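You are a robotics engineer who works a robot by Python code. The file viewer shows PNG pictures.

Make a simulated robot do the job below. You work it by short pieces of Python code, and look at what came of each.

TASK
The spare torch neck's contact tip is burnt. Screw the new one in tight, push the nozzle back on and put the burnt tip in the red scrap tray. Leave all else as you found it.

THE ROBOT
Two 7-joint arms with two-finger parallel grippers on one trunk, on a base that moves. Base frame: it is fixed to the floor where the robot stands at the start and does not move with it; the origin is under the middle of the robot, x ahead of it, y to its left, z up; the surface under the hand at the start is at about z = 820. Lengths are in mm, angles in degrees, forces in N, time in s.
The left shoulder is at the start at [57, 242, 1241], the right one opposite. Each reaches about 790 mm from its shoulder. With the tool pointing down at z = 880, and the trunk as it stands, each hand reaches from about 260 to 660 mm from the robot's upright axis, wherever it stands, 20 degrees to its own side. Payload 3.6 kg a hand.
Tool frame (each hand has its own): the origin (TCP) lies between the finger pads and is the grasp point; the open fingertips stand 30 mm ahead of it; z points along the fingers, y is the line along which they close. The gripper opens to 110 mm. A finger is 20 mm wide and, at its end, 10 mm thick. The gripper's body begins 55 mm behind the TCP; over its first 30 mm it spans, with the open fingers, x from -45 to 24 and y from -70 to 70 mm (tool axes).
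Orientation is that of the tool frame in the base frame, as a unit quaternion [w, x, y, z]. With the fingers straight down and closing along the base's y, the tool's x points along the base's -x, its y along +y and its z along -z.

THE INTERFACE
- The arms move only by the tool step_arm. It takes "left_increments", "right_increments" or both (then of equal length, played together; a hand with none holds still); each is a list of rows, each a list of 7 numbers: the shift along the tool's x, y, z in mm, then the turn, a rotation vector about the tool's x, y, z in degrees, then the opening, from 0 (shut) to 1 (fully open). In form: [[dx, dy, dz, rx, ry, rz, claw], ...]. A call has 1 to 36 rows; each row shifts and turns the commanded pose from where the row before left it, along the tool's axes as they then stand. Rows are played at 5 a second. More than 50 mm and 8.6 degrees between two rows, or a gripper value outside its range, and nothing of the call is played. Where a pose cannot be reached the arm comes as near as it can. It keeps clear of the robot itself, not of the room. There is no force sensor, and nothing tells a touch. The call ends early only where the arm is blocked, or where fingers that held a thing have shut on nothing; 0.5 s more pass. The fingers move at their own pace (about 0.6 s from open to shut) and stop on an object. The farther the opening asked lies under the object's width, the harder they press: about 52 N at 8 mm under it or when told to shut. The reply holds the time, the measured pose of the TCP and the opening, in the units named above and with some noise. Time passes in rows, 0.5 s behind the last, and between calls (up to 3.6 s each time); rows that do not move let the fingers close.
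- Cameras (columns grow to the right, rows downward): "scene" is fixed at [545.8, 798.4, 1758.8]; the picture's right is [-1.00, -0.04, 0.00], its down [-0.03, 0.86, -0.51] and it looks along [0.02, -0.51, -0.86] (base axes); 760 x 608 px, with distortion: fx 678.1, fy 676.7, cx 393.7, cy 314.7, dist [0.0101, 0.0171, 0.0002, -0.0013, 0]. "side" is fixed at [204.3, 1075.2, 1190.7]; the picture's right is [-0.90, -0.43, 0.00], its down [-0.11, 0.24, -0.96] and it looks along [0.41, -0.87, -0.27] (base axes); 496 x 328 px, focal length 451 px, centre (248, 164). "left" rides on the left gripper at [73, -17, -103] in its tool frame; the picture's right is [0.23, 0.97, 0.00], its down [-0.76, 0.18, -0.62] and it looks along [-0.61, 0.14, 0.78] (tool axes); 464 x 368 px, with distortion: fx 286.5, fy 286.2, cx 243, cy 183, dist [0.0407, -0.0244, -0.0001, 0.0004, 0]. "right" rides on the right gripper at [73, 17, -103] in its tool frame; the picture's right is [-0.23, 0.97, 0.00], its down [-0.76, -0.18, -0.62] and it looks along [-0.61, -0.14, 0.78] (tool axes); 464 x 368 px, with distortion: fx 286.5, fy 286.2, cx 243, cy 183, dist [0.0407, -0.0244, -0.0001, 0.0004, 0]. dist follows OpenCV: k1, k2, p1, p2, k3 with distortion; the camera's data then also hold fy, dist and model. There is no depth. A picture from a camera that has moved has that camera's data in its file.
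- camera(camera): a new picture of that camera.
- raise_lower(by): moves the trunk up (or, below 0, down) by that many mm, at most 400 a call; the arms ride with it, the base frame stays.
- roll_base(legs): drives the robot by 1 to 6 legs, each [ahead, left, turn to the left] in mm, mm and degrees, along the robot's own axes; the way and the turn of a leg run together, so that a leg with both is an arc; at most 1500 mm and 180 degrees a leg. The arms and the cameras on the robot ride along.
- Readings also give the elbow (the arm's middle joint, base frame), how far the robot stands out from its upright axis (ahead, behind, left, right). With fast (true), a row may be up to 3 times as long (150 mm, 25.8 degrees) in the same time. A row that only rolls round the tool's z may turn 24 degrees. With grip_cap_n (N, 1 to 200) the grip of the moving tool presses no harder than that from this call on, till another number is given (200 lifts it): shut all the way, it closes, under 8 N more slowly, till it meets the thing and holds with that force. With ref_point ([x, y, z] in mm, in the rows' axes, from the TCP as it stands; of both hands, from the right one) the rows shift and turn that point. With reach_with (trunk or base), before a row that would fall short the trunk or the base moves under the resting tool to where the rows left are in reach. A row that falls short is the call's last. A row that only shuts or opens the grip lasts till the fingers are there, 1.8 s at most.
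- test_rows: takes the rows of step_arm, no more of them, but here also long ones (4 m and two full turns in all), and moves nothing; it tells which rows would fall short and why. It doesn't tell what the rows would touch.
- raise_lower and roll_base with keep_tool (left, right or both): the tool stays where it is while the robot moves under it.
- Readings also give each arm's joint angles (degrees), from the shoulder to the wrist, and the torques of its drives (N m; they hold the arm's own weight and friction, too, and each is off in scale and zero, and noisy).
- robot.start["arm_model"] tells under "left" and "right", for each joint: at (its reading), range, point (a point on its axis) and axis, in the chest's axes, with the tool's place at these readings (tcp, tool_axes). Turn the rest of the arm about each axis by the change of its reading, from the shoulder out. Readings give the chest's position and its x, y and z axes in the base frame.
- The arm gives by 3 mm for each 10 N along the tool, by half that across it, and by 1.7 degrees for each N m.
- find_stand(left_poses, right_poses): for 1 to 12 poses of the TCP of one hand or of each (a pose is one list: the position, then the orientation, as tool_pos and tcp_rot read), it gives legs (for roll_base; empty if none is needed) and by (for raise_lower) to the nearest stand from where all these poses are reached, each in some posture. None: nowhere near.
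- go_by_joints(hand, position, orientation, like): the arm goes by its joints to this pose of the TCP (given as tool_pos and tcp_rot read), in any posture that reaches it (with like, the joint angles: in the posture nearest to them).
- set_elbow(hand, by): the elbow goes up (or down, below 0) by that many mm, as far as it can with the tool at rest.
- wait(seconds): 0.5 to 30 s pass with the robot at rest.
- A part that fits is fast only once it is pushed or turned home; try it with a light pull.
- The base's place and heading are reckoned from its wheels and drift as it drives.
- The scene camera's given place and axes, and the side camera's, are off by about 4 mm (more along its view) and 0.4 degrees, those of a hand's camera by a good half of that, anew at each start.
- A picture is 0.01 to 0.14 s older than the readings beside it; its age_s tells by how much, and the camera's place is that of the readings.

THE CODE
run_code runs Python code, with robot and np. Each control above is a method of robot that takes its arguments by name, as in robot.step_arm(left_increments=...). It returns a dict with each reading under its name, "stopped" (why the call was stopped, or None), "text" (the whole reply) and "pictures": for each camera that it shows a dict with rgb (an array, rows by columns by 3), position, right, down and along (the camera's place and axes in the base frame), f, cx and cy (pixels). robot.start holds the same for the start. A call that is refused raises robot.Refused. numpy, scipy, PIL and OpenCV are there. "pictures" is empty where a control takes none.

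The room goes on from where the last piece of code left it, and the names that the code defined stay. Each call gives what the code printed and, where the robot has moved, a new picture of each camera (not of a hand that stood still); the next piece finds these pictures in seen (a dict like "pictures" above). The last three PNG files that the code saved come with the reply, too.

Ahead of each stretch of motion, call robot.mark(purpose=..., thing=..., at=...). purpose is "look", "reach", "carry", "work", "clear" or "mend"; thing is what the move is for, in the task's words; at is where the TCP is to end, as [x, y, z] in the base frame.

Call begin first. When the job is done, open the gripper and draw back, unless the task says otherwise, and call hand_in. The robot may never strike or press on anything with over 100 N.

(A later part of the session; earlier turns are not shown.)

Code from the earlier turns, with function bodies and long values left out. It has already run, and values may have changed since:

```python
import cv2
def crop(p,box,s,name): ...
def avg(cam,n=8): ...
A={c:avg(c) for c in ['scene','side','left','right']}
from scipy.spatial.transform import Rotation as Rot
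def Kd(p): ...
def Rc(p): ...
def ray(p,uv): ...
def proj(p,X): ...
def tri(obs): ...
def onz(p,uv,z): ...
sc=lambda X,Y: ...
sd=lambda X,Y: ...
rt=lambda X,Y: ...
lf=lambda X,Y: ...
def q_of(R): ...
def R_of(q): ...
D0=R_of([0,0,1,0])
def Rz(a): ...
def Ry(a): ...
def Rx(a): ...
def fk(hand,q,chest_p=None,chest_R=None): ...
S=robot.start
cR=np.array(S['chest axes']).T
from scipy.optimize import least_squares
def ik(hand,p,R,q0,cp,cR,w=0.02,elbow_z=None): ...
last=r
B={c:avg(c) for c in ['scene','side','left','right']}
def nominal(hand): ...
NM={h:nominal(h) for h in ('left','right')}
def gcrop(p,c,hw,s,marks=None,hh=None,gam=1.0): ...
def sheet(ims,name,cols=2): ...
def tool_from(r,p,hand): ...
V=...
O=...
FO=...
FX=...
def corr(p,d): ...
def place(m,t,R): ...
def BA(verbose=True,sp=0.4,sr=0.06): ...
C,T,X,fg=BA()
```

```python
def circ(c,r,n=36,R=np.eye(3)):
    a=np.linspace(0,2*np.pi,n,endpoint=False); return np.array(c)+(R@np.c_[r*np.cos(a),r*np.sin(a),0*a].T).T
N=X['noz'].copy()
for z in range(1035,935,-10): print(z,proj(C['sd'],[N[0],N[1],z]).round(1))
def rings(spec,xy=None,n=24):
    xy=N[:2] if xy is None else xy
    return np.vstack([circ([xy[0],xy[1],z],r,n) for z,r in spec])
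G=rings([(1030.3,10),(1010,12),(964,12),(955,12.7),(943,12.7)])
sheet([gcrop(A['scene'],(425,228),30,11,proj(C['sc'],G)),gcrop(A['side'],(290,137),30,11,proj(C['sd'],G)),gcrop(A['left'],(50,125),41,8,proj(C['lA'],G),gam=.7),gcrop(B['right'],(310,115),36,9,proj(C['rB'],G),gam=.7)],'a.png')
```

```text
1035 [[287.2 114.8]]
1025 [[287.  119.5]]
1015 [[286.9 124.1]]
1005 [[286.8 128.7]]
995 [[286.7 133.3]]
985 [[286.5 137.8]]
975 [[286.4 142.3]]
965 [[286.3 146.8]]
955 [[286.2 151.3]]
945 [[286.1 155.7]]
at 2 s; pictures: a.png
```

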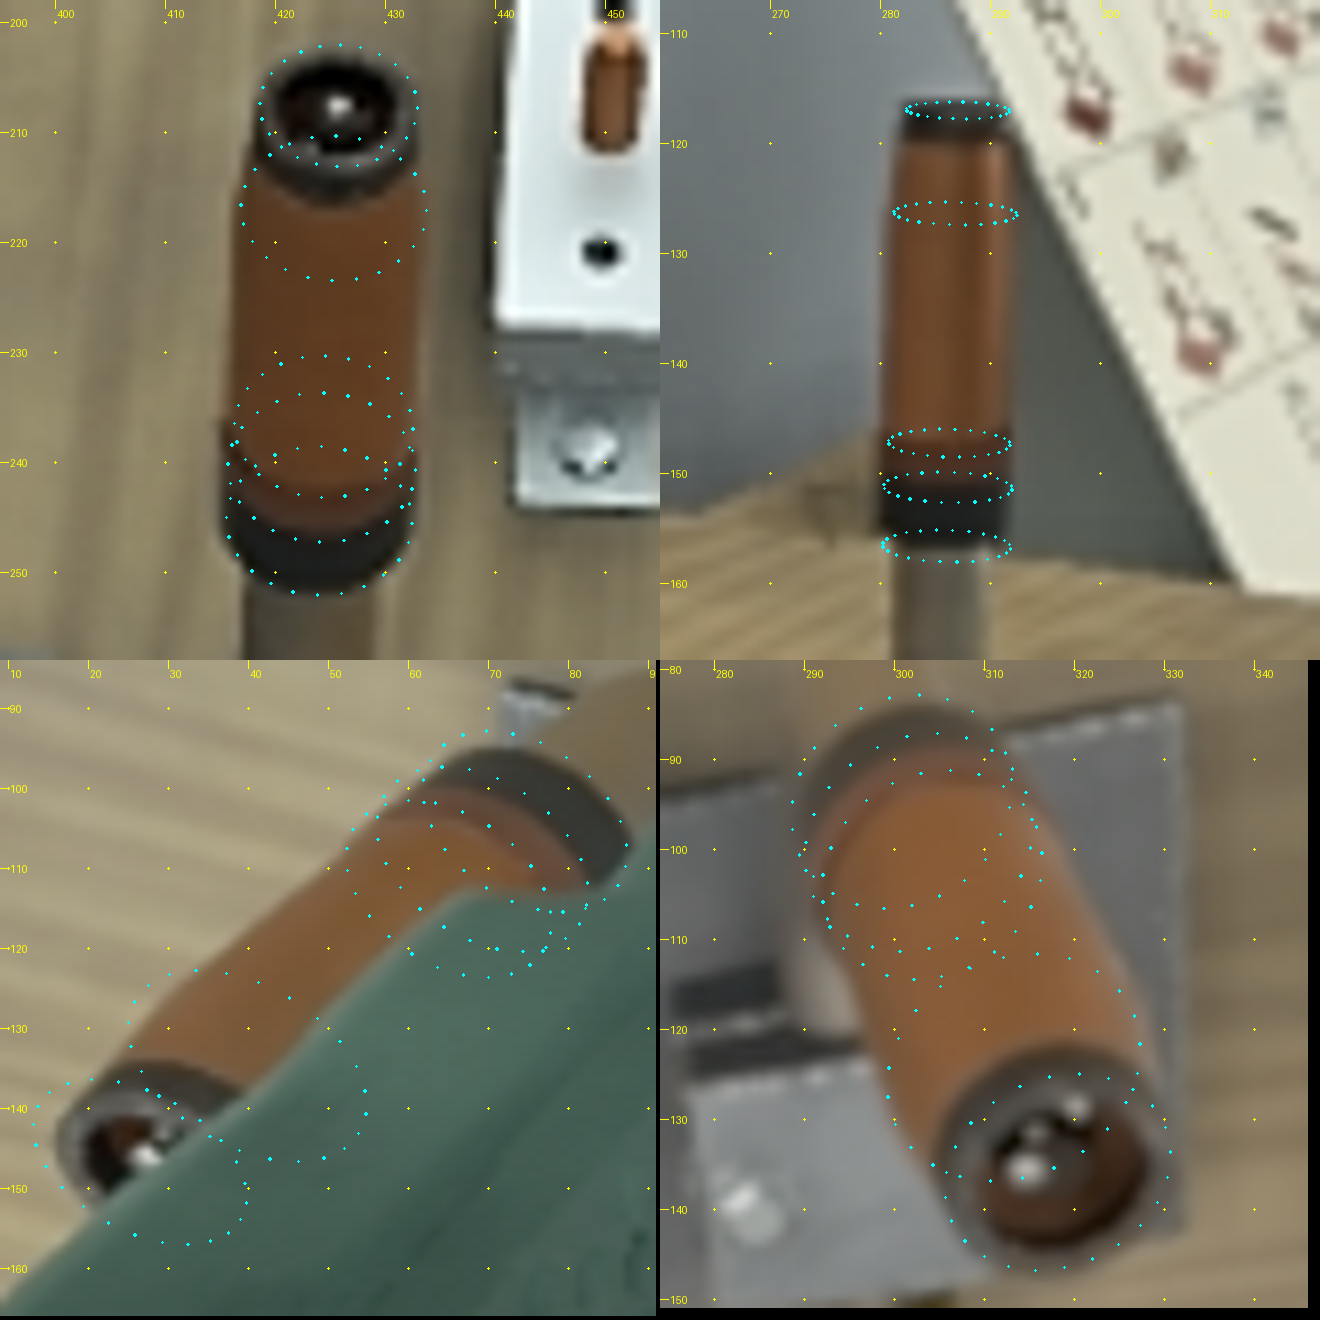

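```python
CMD={'right':[T['rB'][0].copy(),T['rB'][1].copy(),1.0],'left':[T['lB'][0].copy(),T['lB'][1].copy(),1.0]}
print(CMD)
LOG=[]
def to_rows(hand,poses):
    p,R,g=CMD[hand]; rows=[]
    for p2,R2,g2 in poses:
        d=R.T@(np.array(p2)-p); rv=np.degrees(Rot.from_matrix(R.T@R2).as_rotvec())
        if np.abs(rv[:2]).max()<1e-6: rv[:2]=0
        d[np.abs(d)<1e-7]=0
        rows.append([float(v) for v in (*d,*rv,min(1,max(0,g2)))]); p,R=np.array(p2,float),R2
    return rows
def ease(n):
    # trapezoid speed profile
    k=np.arange(n)+.5; w=np.minimum(1,np.minimum(k,n-k)/1.5+0.05); return np.cumsum(w)/w.sum()
def seg(start,p=None,R=None,g=None,n=None,v=35,w=7.5,rv=None):
    p0,R0,g0=start; p=p0 if p is None else np.array(p,float); g=g0 if g is None else g
    if rv is None: rv=np.zeros(3) if R is None else np.degrees(Rot.from_matrix(R0.T@R).as_rotvec())
    rv=np.array(rv,float)
    if n is None: n=int(np.ceil(max(np.linalg.norm(p-p0)/v,np.linalg.norm(rv)/w)+1.25))
    return [(p0+(p-p0)*s,R0@Rot.from_rotvec(np.radians(rv*s)).as_matrix(),g0+(g-g0)*s) for s in ease(n)]
def yaw_tilt(R):
    M=R@D0.T; return round(float(np.degrees(np.arctan2(M[1,0],M[0,0]))),2),np.degrees(R[:2,2]).round(2).tolist()
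def play(left=None,right=None,quiet=False,**kw):
    global last
    a={}
    if left is not None and right is not None:
        n=max(len(left),len(right)); left=left+[left[-1]]*(n-len(left)); right=right+[right[-1]]*(n-len(right))
    for h,ps in (('left',left),('right',right)):
        if ps is not None: a[h+'_increments']=to_rows(h,ps)
    r=robot.step_arm(**a,**kw); last=r
    for h,ps in (('left',left),('right',right)):
        if ps is not None:
            CMD[h]=[np.array(ps[-1][0],float),ps[-1][1],ps[-1][2]]
            if not quiet:
                print(h,'cmd',CMD[h][0].round(2),yaw_tilt(CMD[h][1]),'| read',r[h+'_tool_pos'],yaw_tilt(R_of(r[h+'_tcp_rot'])),'w',r[h+'_width'])
                print('   q',r[h+'_joint angles'],'tau',r[h+'_joint torques'],'chest',r['chest position'])
    LOG.append((r,{h:[np.copy(x) for x in CMD[h]] for h in CMD}))
    if r['stopped']: print('STOPPED',r['stopped']); print(r['text'])
    return r
robot.mark(purpose='reach',thing='nozzle',at=[535,175,1012])
r=play(right=seg(CMD['right'],[N[0],N[1],1066],R=D0,g=0.36,v=25))
print(r['text'])
pr=avg('right'); V['r1']=('right','B')+tool_from(r,pr,'right'); PIC={'r1':pr}
print(V['r1'])
G=rings([(1030.3,9.5),(1012,12),(967,12),(958,12.7),(946,12.7)])
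cam=place(C['right'],*V['r1'][2:]); w=r['right_width']/2
gcrop(pr,(240,130),60,9,np.vstack([proj(cam,G),proj(C['right'],[[9.5,-w,29.8],[-9.5,-w,29.8],[9.5,w,29.8],[-9.5,w,29.8]])]),gam=.7).save('a.png')
```

```text
{'right': [array([ 477.73104981,  126.77016731, 1140.23464939]), array([[-0.99999955,  0.00068184,  0.00065705],
       [ 0.0006831 ,  0.99999791,  0.0019259 ],
       [-0.00065574,  0.00192634, -0.99999793]]), 1.0], 'left': [array([ 509.23536673,  490.214304  , 1137.72152014]), array([[-0.99999991, -0.00017055, -0.00039067],
       [-0.00017071,  0.99999991,  0.00039344],
       [ 0.0003906 ,  0.00039351, -0.99999985]]), 1.0]}
right cmd [ 535.36  174.98 1066.  ] (0.0, [-0.0, -0.0]) | read [534.6, 174.4, 1067.7] (-0.23, [-0.0, -0.23]) w 40.2
   q [112.6, 4.7, -109.0, 83.3, -97.5, 90.0, -133.3] tau [17.4, 1.24, 7.1, -2.86, 0.11, 0.19, -0.16] chest [104.6, 155.8, 1242.7]
time_s: 3.8
left_tool_pos: [508.9, 491.4, 1137.1]
left_tcp_rot: [0.0, 0.0, 1.0, 0.0]
left_width: 109.9
left_joint angles: [97.7, 63.7, -76.3, 106.7, 143.6, -131.8, 92.0]
left_joint torques: [9.32, -0.46, 8.24, -0.6, 0.06, 0.07, 0.01]
left_elbow: [287.1, 661.4, 1253.0]
right_tool_pos: [534.6, 174.4, 1067.7]
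right_tcp_rot: [0.0, 0.002, 1.0, -0.002]
right_width: 40.2
right_joint angles: [112.6, 4.7, -109.0, 83.3, -97.5, 90.0, -133.3]
right_joint torques: [17.4, 1.24, 7.1, -2.86, 0.11, 0.19, -0.16]
right_elbow: [424.1, -86.4, 1321.1]
right joints allow a turn about the tool's z of: [330.0, -30.0]
trunk travel left (down, up): [-356.0, 407.0]
robot x, y, heading: [66.6, 153.9, -0.1]
stands out: [527.0, 323.0, 579.0, 307.0]
chest position: [104.6, 155.8, 1242.7]
chest axes: [[0.9948, -0.0015, -0.1022], [0.0015, 1.0, -0.0002], [0.1022, 0.0, 0.9948]]
('right', 'B', array([ 534.67458745,  173.93957554, 1068.14557115]), array([[-0.99999446,  0.0032996 ,  0.00045007],
       [ 0.00329705,  0.99997914, -0.00555363],
       [-0.00046839, -0.00555211, -0.99998448]]))
at 4 s; pictures: scene, right, side, a.png
```

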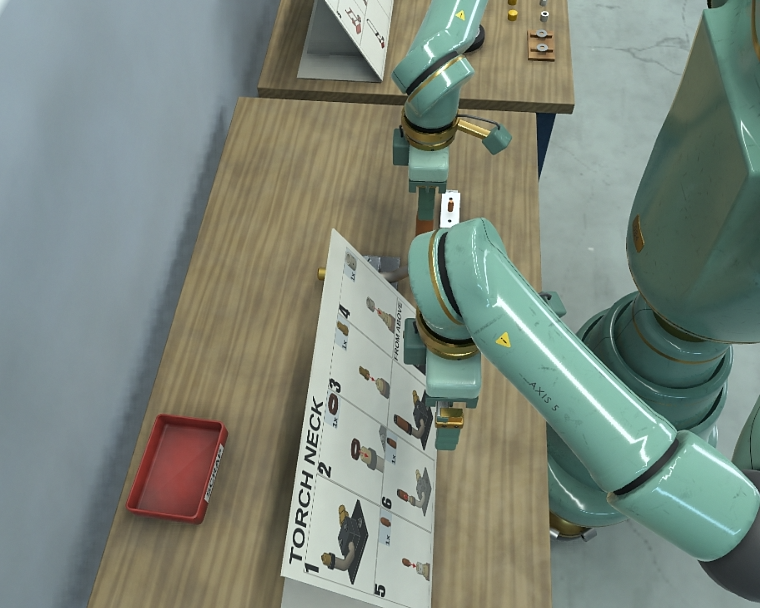

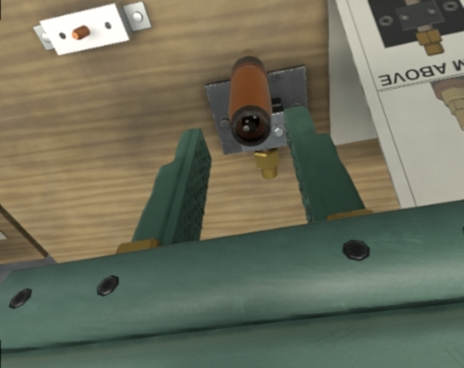

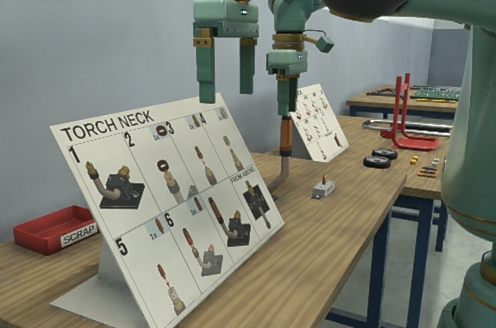

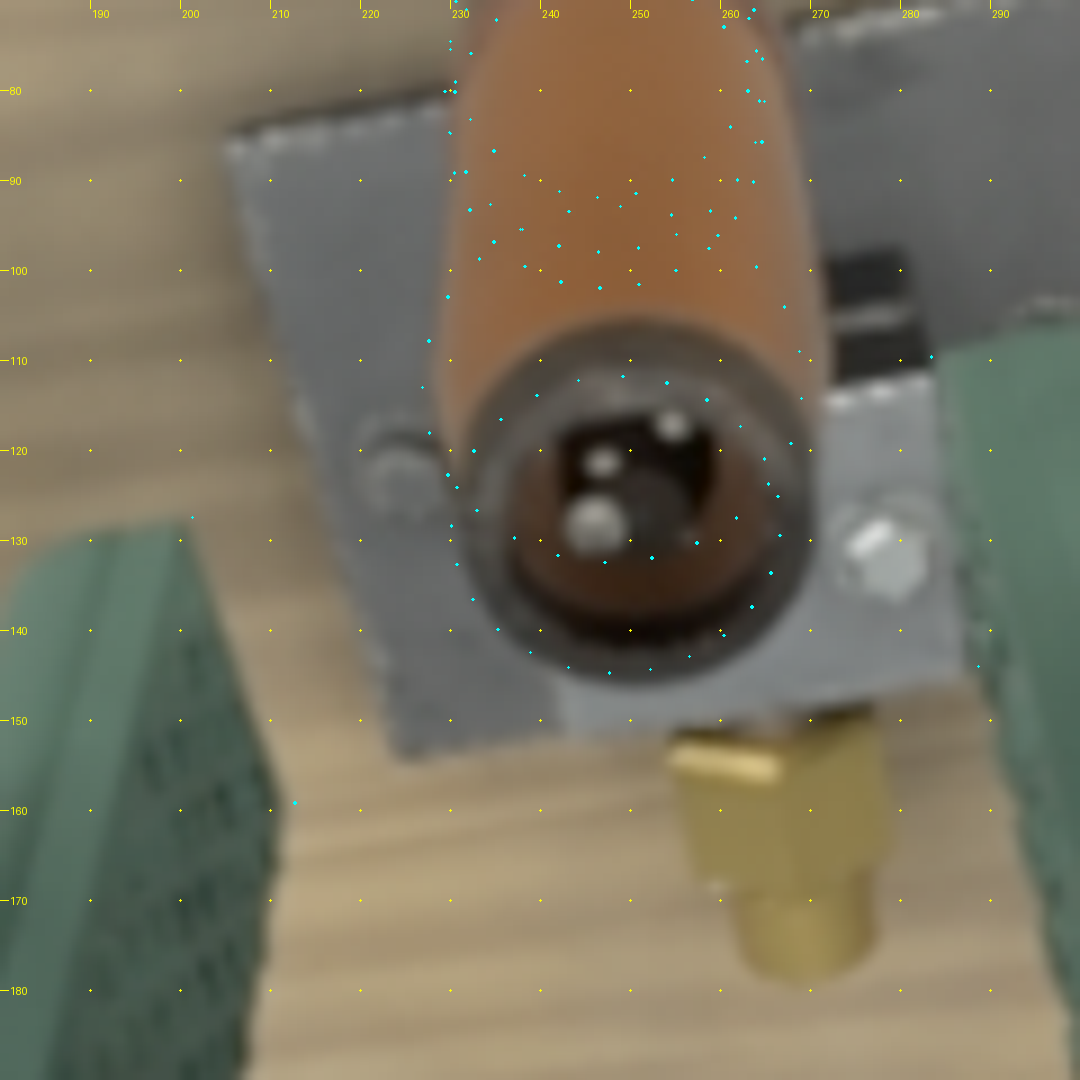

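```python
pr2=avg('right'); print(pr2['position'],pr['position'],pr2['along'],pr['along'],seen['right']['position'])
print(np.abs(pr2['rgb'].astype(int)-pr['rgb']).mean())
g1=cv2.cvtColor(pr['rgb'],cv2.COLOR_RGB2GRAY).astype(np.float32);g2=cv2.cvtColor(pr2['rgb'],cv2.COLOR_RGB2GRAY).astype(np.float32)
print(cv2.phaseCorrelate(g1[50:150,210:285],g2[50:150,210:285]))
allX=np.array(list(X.values()))
sheet([gcrop(pr2,(92,30),62,10,proj(cam,allX),hh=30),gcrop(pr2,(402,30),62,10,proj(cam,allX),hh=30),gcrop(pr2,(260,75),62,10,proj(cam,allX),hh=30)],'a.png',1)
print({n:proj(cam,X[n])[0].round(1).tolist() for n in X})
```

```text
[ 461.7  191.4 1171.4] [ 461.7  191.4 1171.4] [ 0.6075 -0.149  -0.7802] [ 0.6075 -0.149  -0.7802] [ 461.7  191.4 1171.4]
0.9349446370564718
((0.5156066703450506, 0.024680688731898215), 0.9906025360107422)
{'noz': [248.4, 129.0], 'hole+': [107.6, 26.2], 'hole-': [62.4, 36.6], 'c++': [129.4, 41.0], 'c-+': [114.3, 3.9], 'c+-': [58.3, 56.2], 'c--': [39.2, 21.9], 'screw+': [137.4, 17.6], 'tiptop': [74.4, 36.3], 'P1': [367.2, 1.2], 'P2': [448.9, -18.5], 'P3': [384.8, 48.5], 'P4': [475.5, 28.2], 'pl+': [305.2, 66.9], 'pl-': [204.7, 86.2], 'pt-': [439.0, 324.0], 'pt+': [-12548.7, -156.3], 'pb-': [327.9, -22.8]}
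at 4 s; pictures: a.png
```

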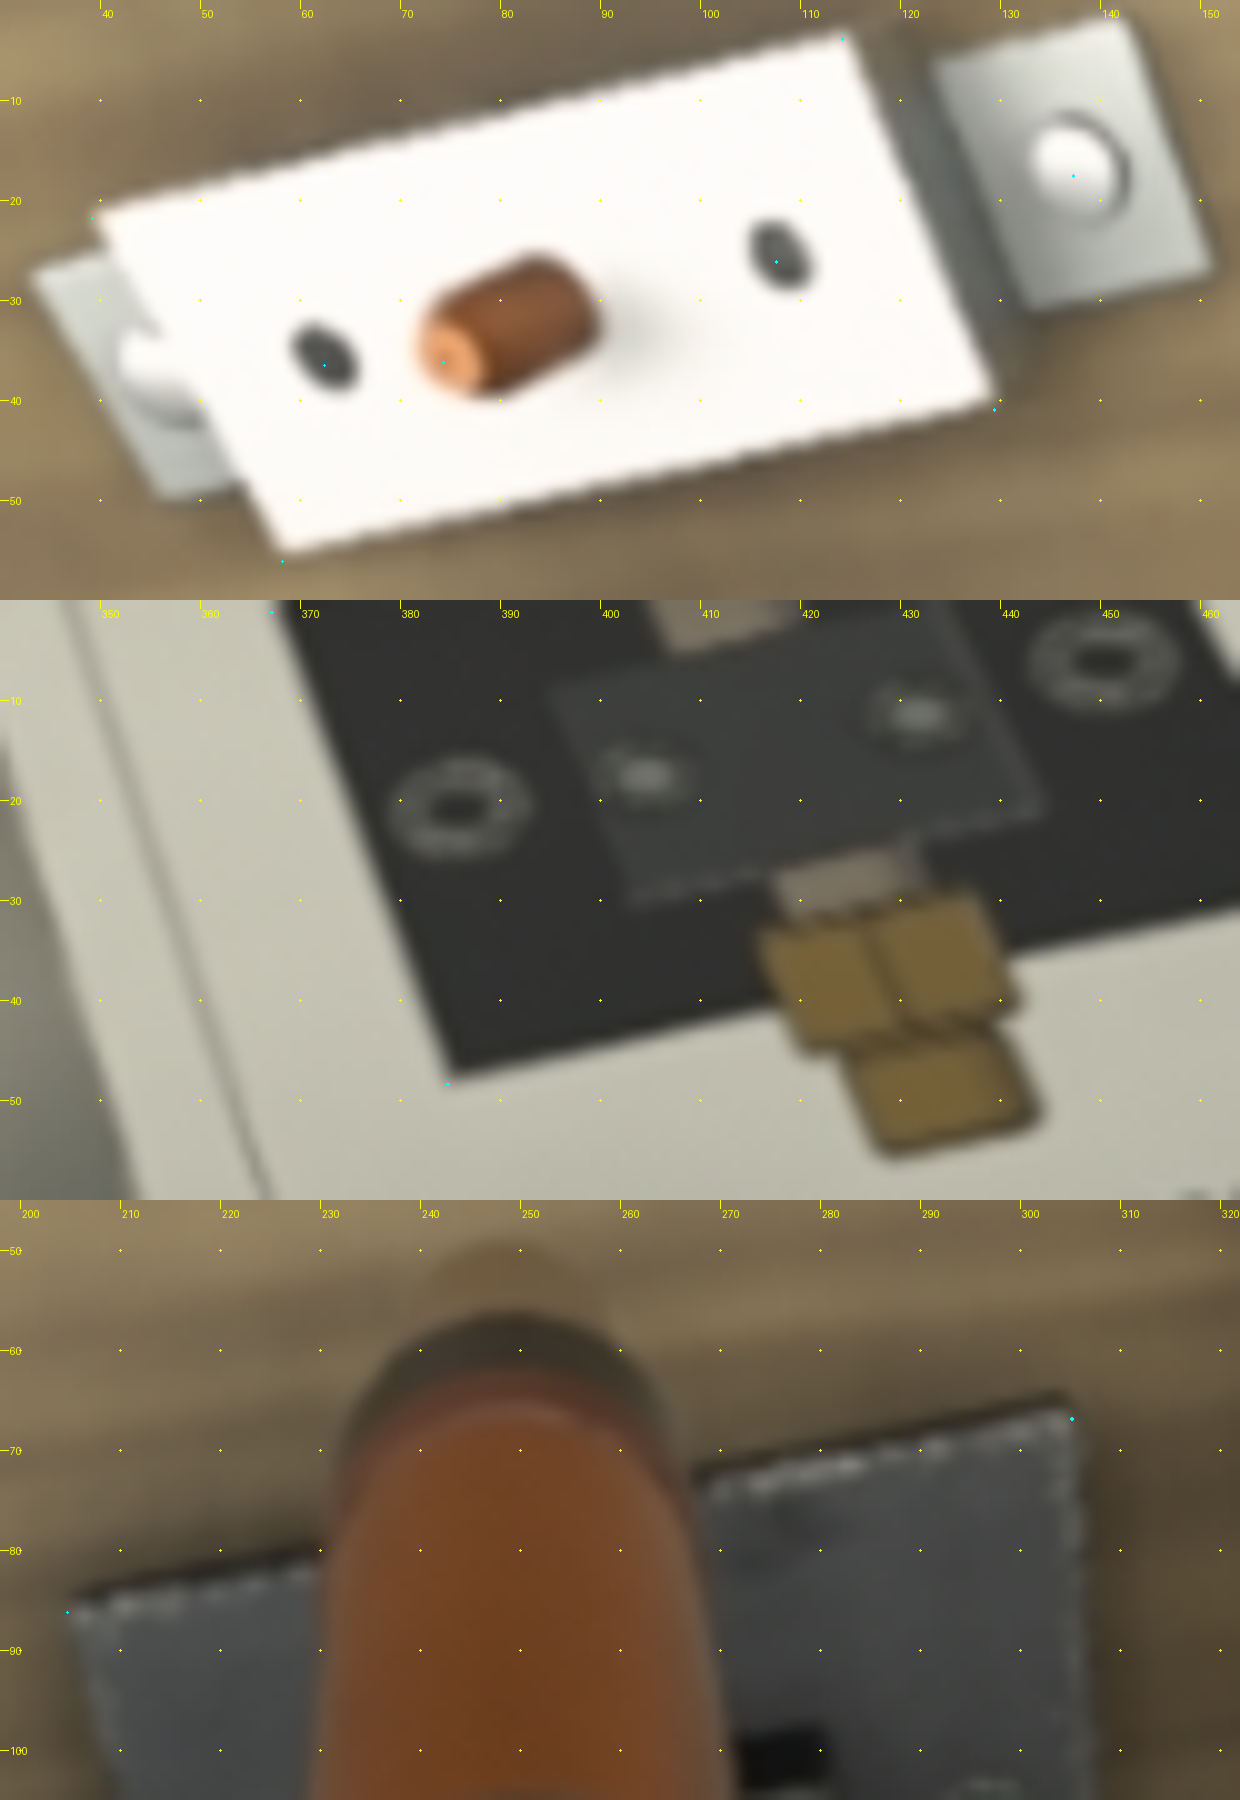

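```python
for n,uv in {'noz':(250.8,128.7),'hole+':(108.1,25.5),'hole-':(62.6,35.8),'c++':(129.7,40.1),'c-+':(114.8,2.8),'c+-':(58.2,55.6),'c--':(39.1,21.0),'screw+':(137.5,16.8),'tiptop':(74.4,35.8),'P3':(384.9,48.0),'pl+':(305.4,66.4),'pl-':(205,85.8)}.items(): O[n]['r1']=uv
FO+=[('right',(10,-20.1,30),(200.6,127.3)),('right',(-10,-20.1,30),(211.8,159.2)),('right',(10,20.1,30),(283.6,109.3))]
C,T,X,fg=BA(sp=0.6)
N=X['noz'].copy(); t,R=T['r1']; print(t,yaw_tilt(R),'nozzle in tool',R.T@(N-t))
```

```text
sc {}
sd {}
rA {'tiptop': [0.3, 0.6]}
lA {'noz': [0.5, 0.3]}
rB {'tiptop': [-0.7, 0.1]}
lB {}
r1 {}
right (10, -55, 30) [-0.1 -0.2]
right (-10, -55, 30) [-0.2  0.1]
right (10, 55, 30) [-0.1 -0.4]
right (-10, 55, 30) [-0.4  0.2]
left (10, -55, 30) [-0.1 -0.1]
left (-10, -55, 30) [-0.3 -0.1]
left (10, 55, 30) [0.2 0.4]
left (-10, 55, 30) [ 0.1 -0.3]
right (10, -20.1, 30) [0.3 0.1]
right (-10, -20.1, 30) [0.5 0.1]
right (10, 20.1, 30) [0.1 0.1]
sd lA [-0.8  0.2]
cost 31.29303945727405
[[ 0.61 -5.95 -0.61 -0.31  0.6  -0.02 -0.1 ]
 [ 1.29  1.32  1.72 -0.06 -0.2   0.18  0.13]
 [-2.11 -0.42  7.53 -0.11 -0.29 -0.08 -0.01]
 [ 2.28  1.09  2.32 -0.15  0.1   0.04  0.04]]
stand [-0.79 -0.07  0.06] finger [-0.43  0.23 -0.21] [0.09 0.18 1.22]
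noz [ 535.4  175.7 1030.6] [0.5 0.5 1.4]
hole+ [490.9  44.3 841.4] [0.8 0.9 1.8]
hole- [489.1  -5.2 841.6] [0.8 1.  1.8]
c++ [507.8  59.1 841.8] [0.8 0.9 1.8]
c-+ [475.1  60.5 842.1] [0.8 0.9 1.8]
c+- [504.7 -21.1 841.7] [0.9 1.1 1.9]
c-- [472.2 -19.4 841.7] [0.8 1.1 1.9]
screw+ [491.7  71.1 826.3] [0.8 0.9 1.8]
tiptop [489.7  19.6 864.7] [0.8 1.  1.7]
P1 [524.2 287.9 862.7] [0.8 0.7 1.6]
P2 [525.4 355.1 862.9] [0.8 0.7 1.6]
P3 [552.2 287.3 910.3] [0.7 0.6 1.5]
P4 [553.1 354.9 910.6] [0.8 0.7 1.6]
pl+ [579.8 234.2 826.2] [1.1 0.8 2.3]
pl- [573.3 117.1 830.2] [0.9 0.9 2. ]
pt- [ 652.7  259.6 1084.7] [0.9 1.2 1.6]
pt+ [ 663.6  677.3 1084.1] [1.2 1.4 1.6]
pb- [502.5 262.9 826.3] [0.8 0.7 1.7]
[ 534.68144876  173.46653946 1068.29742695] (-0.16, [0.06, -0.28]) nozzle in tool [-0.63424837  2.41344703 37.66575774]
at 4 s; pictures: none, as the robot has not moved
```

```python
def view(hand,name,r=None,n=6):
    r=r or last; p=avg(hand,n); PIC[name]=p; t,R=tool_from(r,p,hand)
    print(name,'tool',t.round(2),yaw_tilt(R)); p['t'],p['R']=t,R
    return p,place(C[hand],t,R)
r=play(right=seg(CMD['right'],[535.5,176.3,1011],v=20))
p,cam=view('right','r2')
G=rings([(1030.6,9.7),(1012,12),(967,12),(958,12.7),(946,12.7)],n=36)
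gcrop(p,(240,140),60,7,proj(cam,G),hh=95,gam=.7).save('a.png')
```

```text
right cmd [ 535.5  176.3 1011. ] (0.0, [-0.0, -0.0]) | read [533.4, 176.6, 1011.7] (-0.11, [-0.0, -0.23]) w 40.2
   q [106.6, 3.5, -111.6, 82.6, -100.6, 84.6, -129.7] tau [17.18, 1.24, 6.99, -2.66, 0.01, 0.05, -0.14] chest [104.6, 155.8, 1242.7]
r2 tool [ 534.24  177.32 1011.53] (-0.15, [0.04, -0.23])
at 5 s; pictures: scene, right, side, a.png
```

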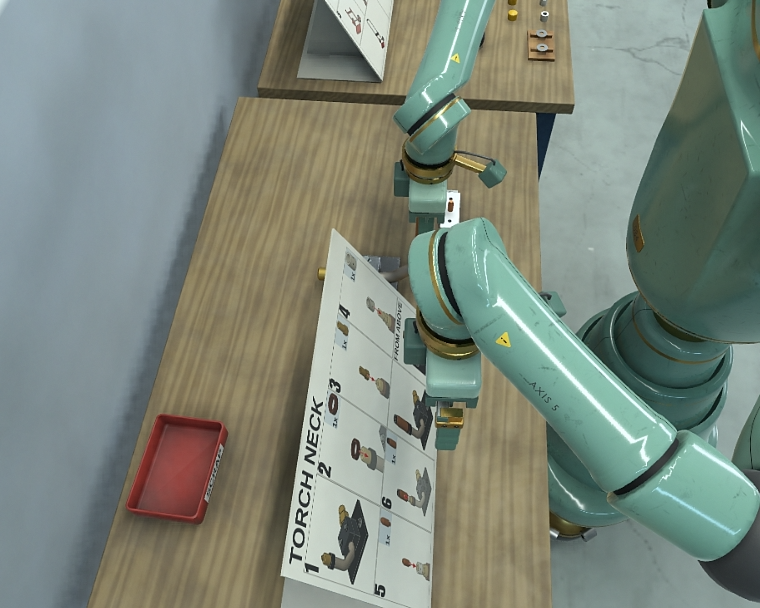

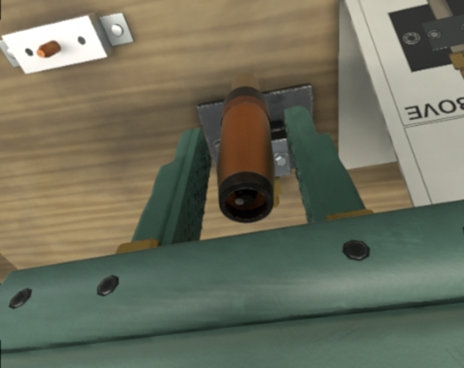

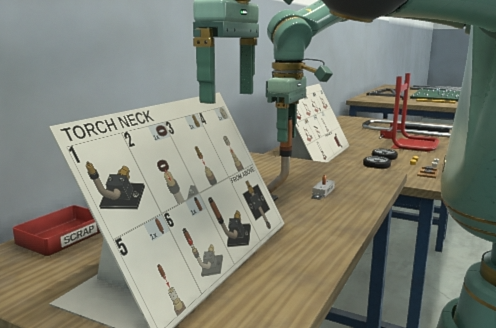

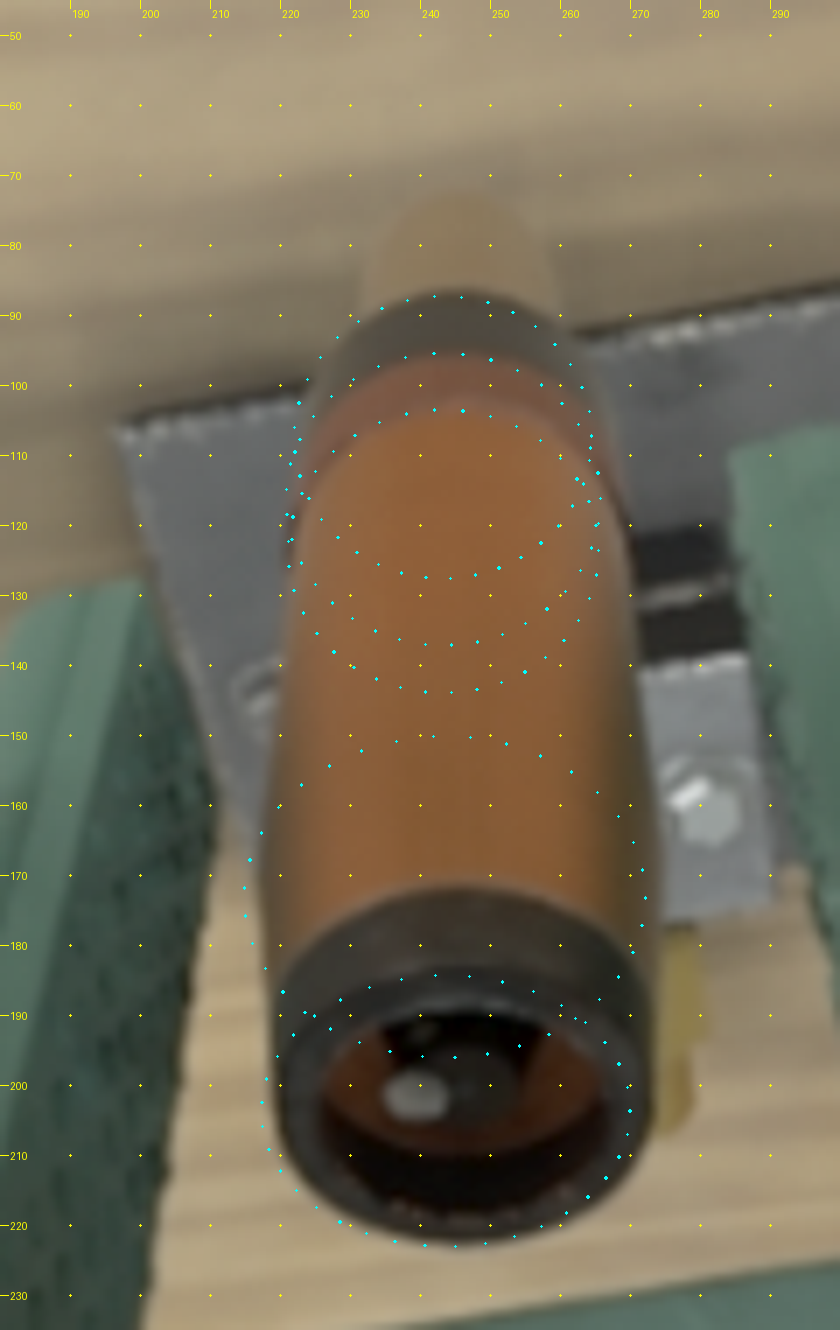

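```python
def intool(hand,uv,z):
    o,v=ray(C[hand],uv); return (o+v*(z-o[2])/v[2]).round(2)
for z in (-20,-19,-18): print(intool('right',(246.3,204.0),z))
def fkr(hand,r):
    t,R,_=fk(hand,r[hand+'_joint angles'],np.array([104.6,155.0,r['chest position'][2]]),cR); return t.round(2),yaw_tilt(R)
for r_,c_ in LOG: print(fkr('right',r_),c_['right'][0].round(2),r_['right_tool_pos'],r_['left_tool_pos'],fkr('left',r_))
sheet([gcrop(p,(66,42),66,9,proj(cam,np.array(list(X.values()))),hh=34),gcrop(p,(400,42),66,9,proj(cam,np.array(list(X.values()))),hh=34),gcrop(p,(255,95),66,9,proj(cam,np.array(list(X.values()))),hh=20)],'a.png',1)
sd1=avg('side'); gcrop(sd1,(288,130),30,12,hh=40).save('b.png')
```

```text
[ -0.12  -0.5  -20.  ]
[ -1.03  -0.68 -19.  ]
[ -1.93  -0.87 -18.  ]
(array([ 534.13,  175.33, 1068.33]), (0.06, [0.11, -0.27])) [ 535.36  174.98 1066.  ] [534.6, 174.4, 1067.7] [508.9, 491.4, 1137.1] (array([ 507.96,  492.03, 1137.71]), (0.01, [-0.05, -0.06]))
(array([ 533.7 ,  177.81, 1012.19]), (-0.02, [0.12, -0.25])) [ 535.5  176.3 1011. ] [533.4, 176.6, 1011.7] [508.9, 491.4, 1137.2] (array([ 508.14,  492.03, 1138.38]), (0.01, [0.05, -0.06]))
at 5 s; pictures: a.png, b.png
```

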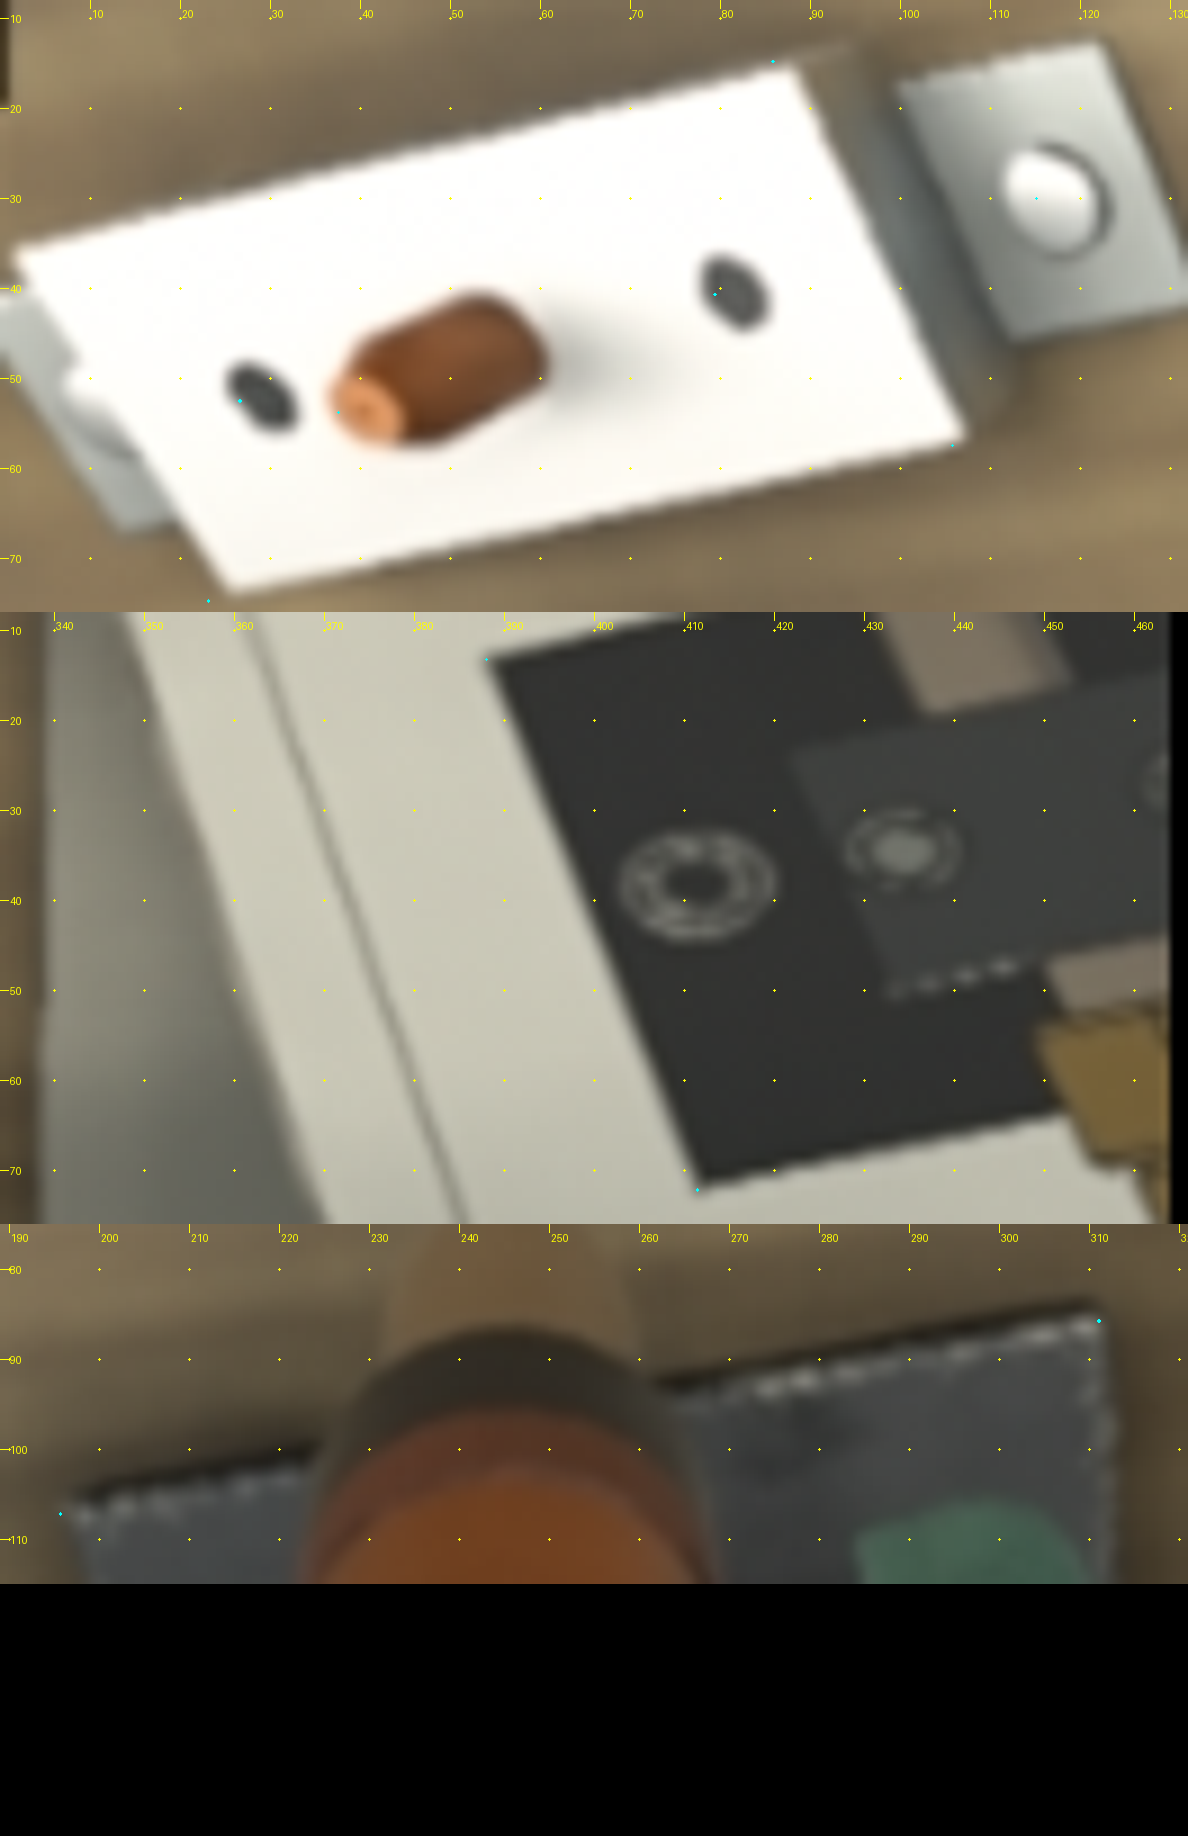

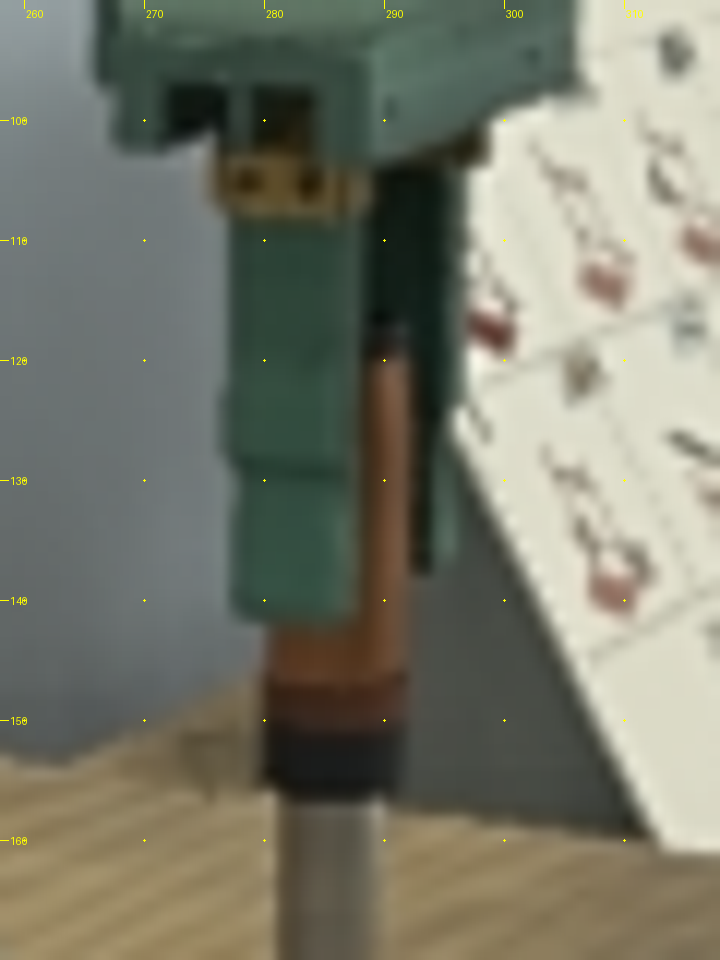

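```python
V['r2']=('right','B',p['t'],p['R'])
for n,uv in {'noz':(246.3,204.0),'hole+':(81.7,40.5),'hole-':(29.1,52.1),'c++':(107.5,56.9),'c-+':(88.1,14.9),'c+-':(25.5,74.2),'c--':(1.3,35.9),'screw+':(116.7,30.0),'tiptop':(40.3,53.6),'P3':(411.5,72.3),'P1':(388,12.8),'pl+':(311.2,85.4),'pl-':(196.5,106.4)}.items(): O[n]['r2']=uv
C,T,X,fg=BA(sp=0.7)
N=X['noz'].copy(); t,R=T['r2']; off=R.T@(N-t); print(t,yaw_tilt(R),'nozzle in tool',off)
```

```text
sc {}
sd {}
rA {'tiptop': [0.3, 0.6]}
lA {'noz': [0.6, 0.5]}
rB {'tiptop': [-0.7, 0.1]}
lB {}
r1 {}
r2 {}
right (10, -55, 30) [-0.1 -0.2]
right (-10, -55, 30) [-0.2  0.1]
right (10, 55, 30) [-0.1 -0.4]
right (-10, 55, 30) [-0.4  0.2]
left (10, -55, 30) [-0.1 -0.2]
left (-10, -55, 30) [-0.3 -0.2]
left (10, 55, 30) [0.2 0.4]
left (-10, 55, 30) [ 0.1 -0.2]
right (10, -20.1, 30) [0.3 0.1]
right (-10, -20.1, 30) [0.5 0.1]
right (10, 20.1, 30) [0.1 0.2]
sd lA [-0.9  0.1]
cost 39.045580044048315
[[ 0.72 -6.47 -2.   -0.25  0.62 -0.03 -0.07]
 [ 1.63  1.    0.36 -0.   -0.16  0.16  0.05]
 [-1.94 -0.57  7.57 -0.07 -0.22 -0.07 -0.03]
 [ 2.15  1.13  2.39 -0.18  0.06  0.04  0.05]]
stand [-0.92  0.03  0.04] finger [-0.43  0.23 -0.13] [0.09 0.18 1.21]
noz [ 535.5  176.  1030.6] [0.5 0.4 1.4]
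hole+ [491.1  44.  840.1] [0.7 0.9 1.7]
hole- [489.3  -5.6 840.2] [0.8 1.  1.7]
c++ [508.   58.8 840.6] [0.8 0.8 1.8]
c-+ [475.3  60.3 840.7] [0.7 0.8 1.8]
c+- [504.9 -21.6 840.3] [0.8 1.  1.8]
c-- [472.5 -20.1 839.9] [0.8 1.  1.8]
screw+ [491.9  70.8 825.2] [0.8 0.8 1.8]
tiptop [490.   19.2 863.4] [0.7 0.9 1.7]
P1 [524.3 287.9 861.7] [0.7 0.6 1.6]
P2 [525.7 355.2 862.1] [0.7 0.7 1.6]
P3 [552.5 287.4 909.5] [0.6 0.6 1.5]
P4 [553.4 355.1 909.9] [0.7 0.7 1.6]
pl+ [580.4 234.1 824.6] [1.  0.7 2.3]
pl- [573.6 116.8 828.8] [0.9 0.8 2. ]
pt- [ 653.1  259.7 1084.5] [0.9 1.1 1.6]
pt+ [ 664.   678.  1084.2] [1.2 1.4 1.6]
pb- [502.7 263.  825.3] [0.8 0.7 1.7]
[ 533.81741841  176.71066627 1012.54232444] (-0.14, [0.08, -0.24]) nozzle in tool [ -1.6793386   -0.82249408 -18.02266354]
at 5 s; pictures: none, as the robot has not moved
```

```python
DR=Rx(0.2)@D0
pN=np.array([537.0,175.6,1011])
r=play(right=[(pN,DR,0.28),(pN,DR,0.0)])
p,cam=view('right','r3'); print(fkr('right',r))
def trings(spec,n=36,xy=(0,0)): return np.vstack([circ([xy[0],xy[1],z],r_,n) for z,r_ in spec])
GN=trings([(-18,9.7),(0,12),(45.5,12),(66.5,12.7)])
gcrop(p,(240,140),60,7,proj(C['right'],GN),hh=95,gam=.7).save('a.png')
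```

```text
right cmd [ 537.   175.6 1011. ] (0.0, [0.0, 0.2]) | read [535.6, 176.2, 1011.8] (-0.11, [-0.11, 0.11]) w 24.4
   q [106.4, 3.9, -111.4, 82.6, -100.5, 84.3, -130.0] tau [17.55, 1.51, 6.63, -3.19, -0.09, 0.11, -0.12] chest [104.5, 155.9, 1242.7]
r3 tool [ 535.79  176.47 1012.11] (-0.11, [-0.05, 0.19])
(array([ 534.84,  177.08, 1012.09]), (0.05, [0.01, 0.24]))
at 6 s; pictures: scene, right, side, a.png
```

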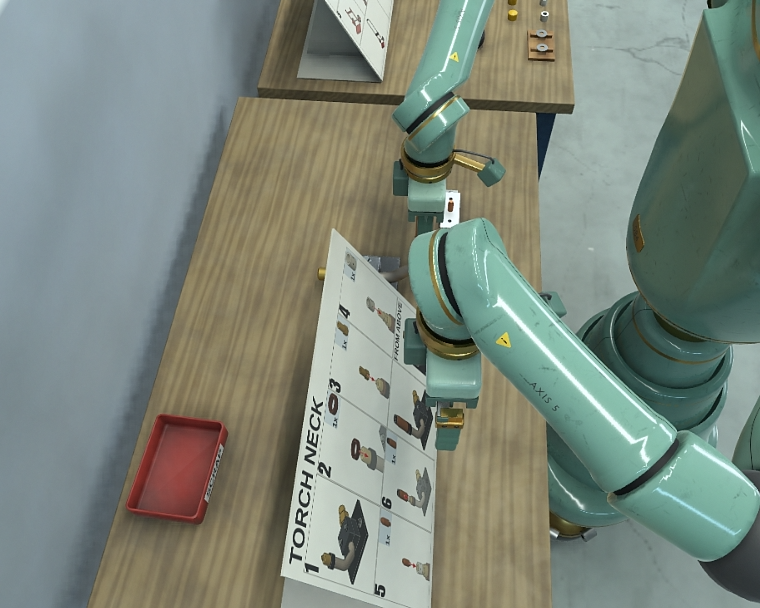

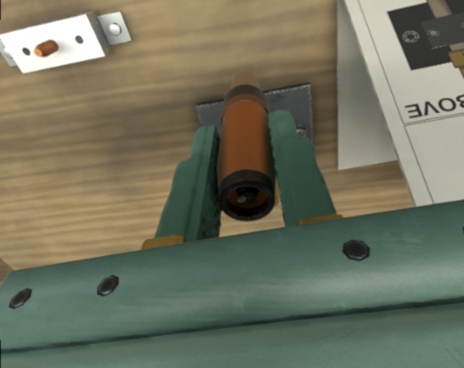

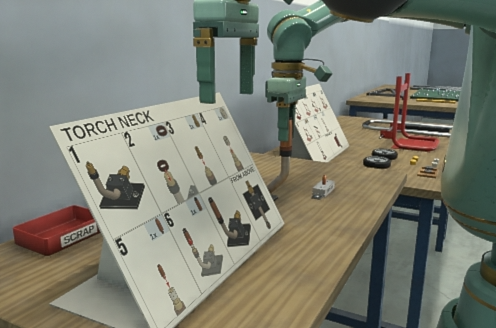

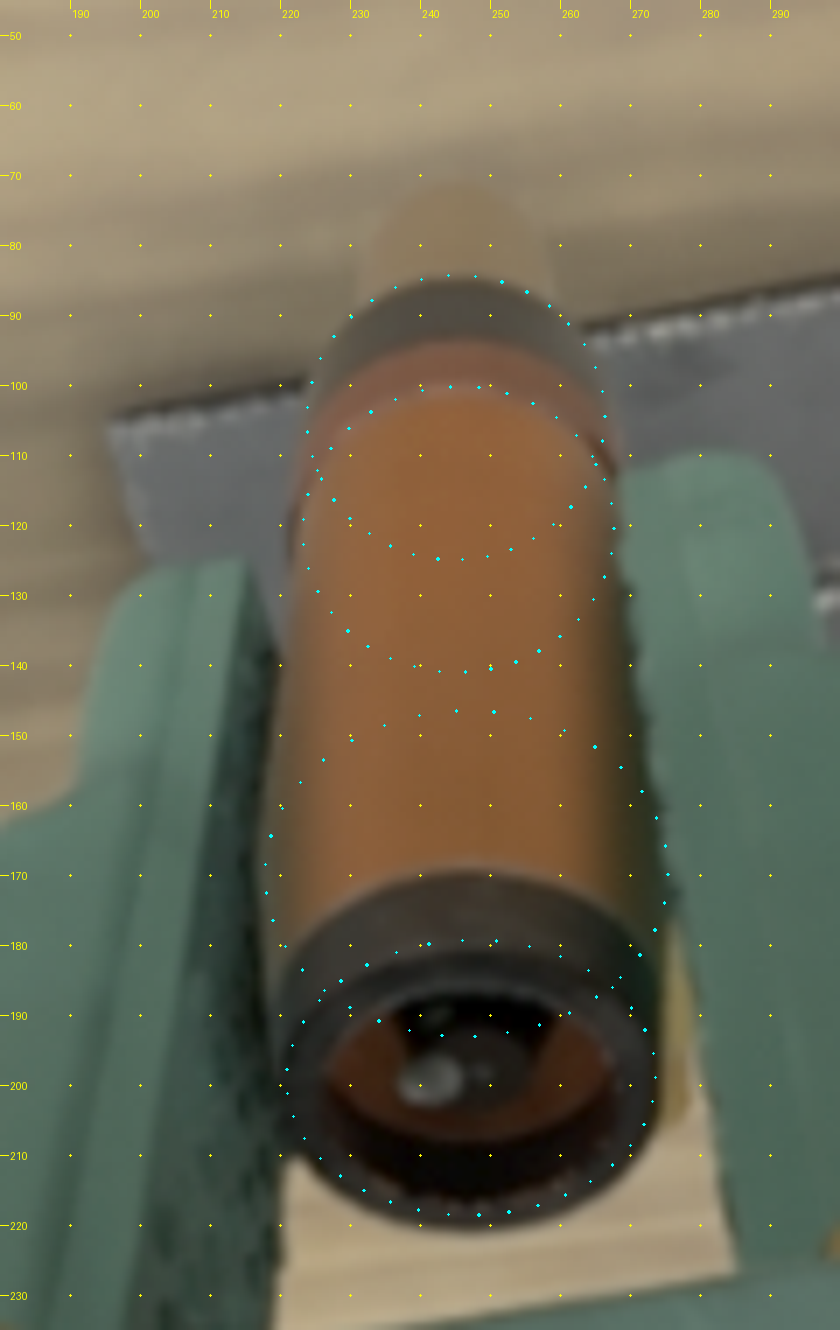

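```python
robot.mark(purpose='work',thing='nozzle',at=[536,176,1090])
r=play(right=seg(CMD['right'],pN+[0,0,18],n=5))
p,cam=view('right','r4'); print(fkr('right',r))
sd1=avg('side')
sheet([gcrop(p,(240,140),50,6,proj(C['right'],GN),hh=90,gam=.7),gcrop(sd1,(288,130),25,12,hh=45)],'a.png')
```

```text
right cmd [ 537.   175.6 1029. ] (0.0, [0.0, 0.2]) | read [537.0, 175.1, 1028.9] (-0.23, [-0.11, 0.11]) w 24.4
   q [108.3, 4.1, -110.7, 82.6, -99.5, 85.9, -131.1] tau [18.07, 1.2, 7.21, -2.74, 0.11, 0.21, -0.24] chest [105.1, 155.9, 1242.8]
r4 tool [ 537.18  175.37 1028.62] (-0.17, [-0.06, 0.13])
(array([ 536.58,  176.83, 1029.52]), (-0.02, [0.15, 0.18]))
at 7 s; pictures: scene, right, side, a.png
```

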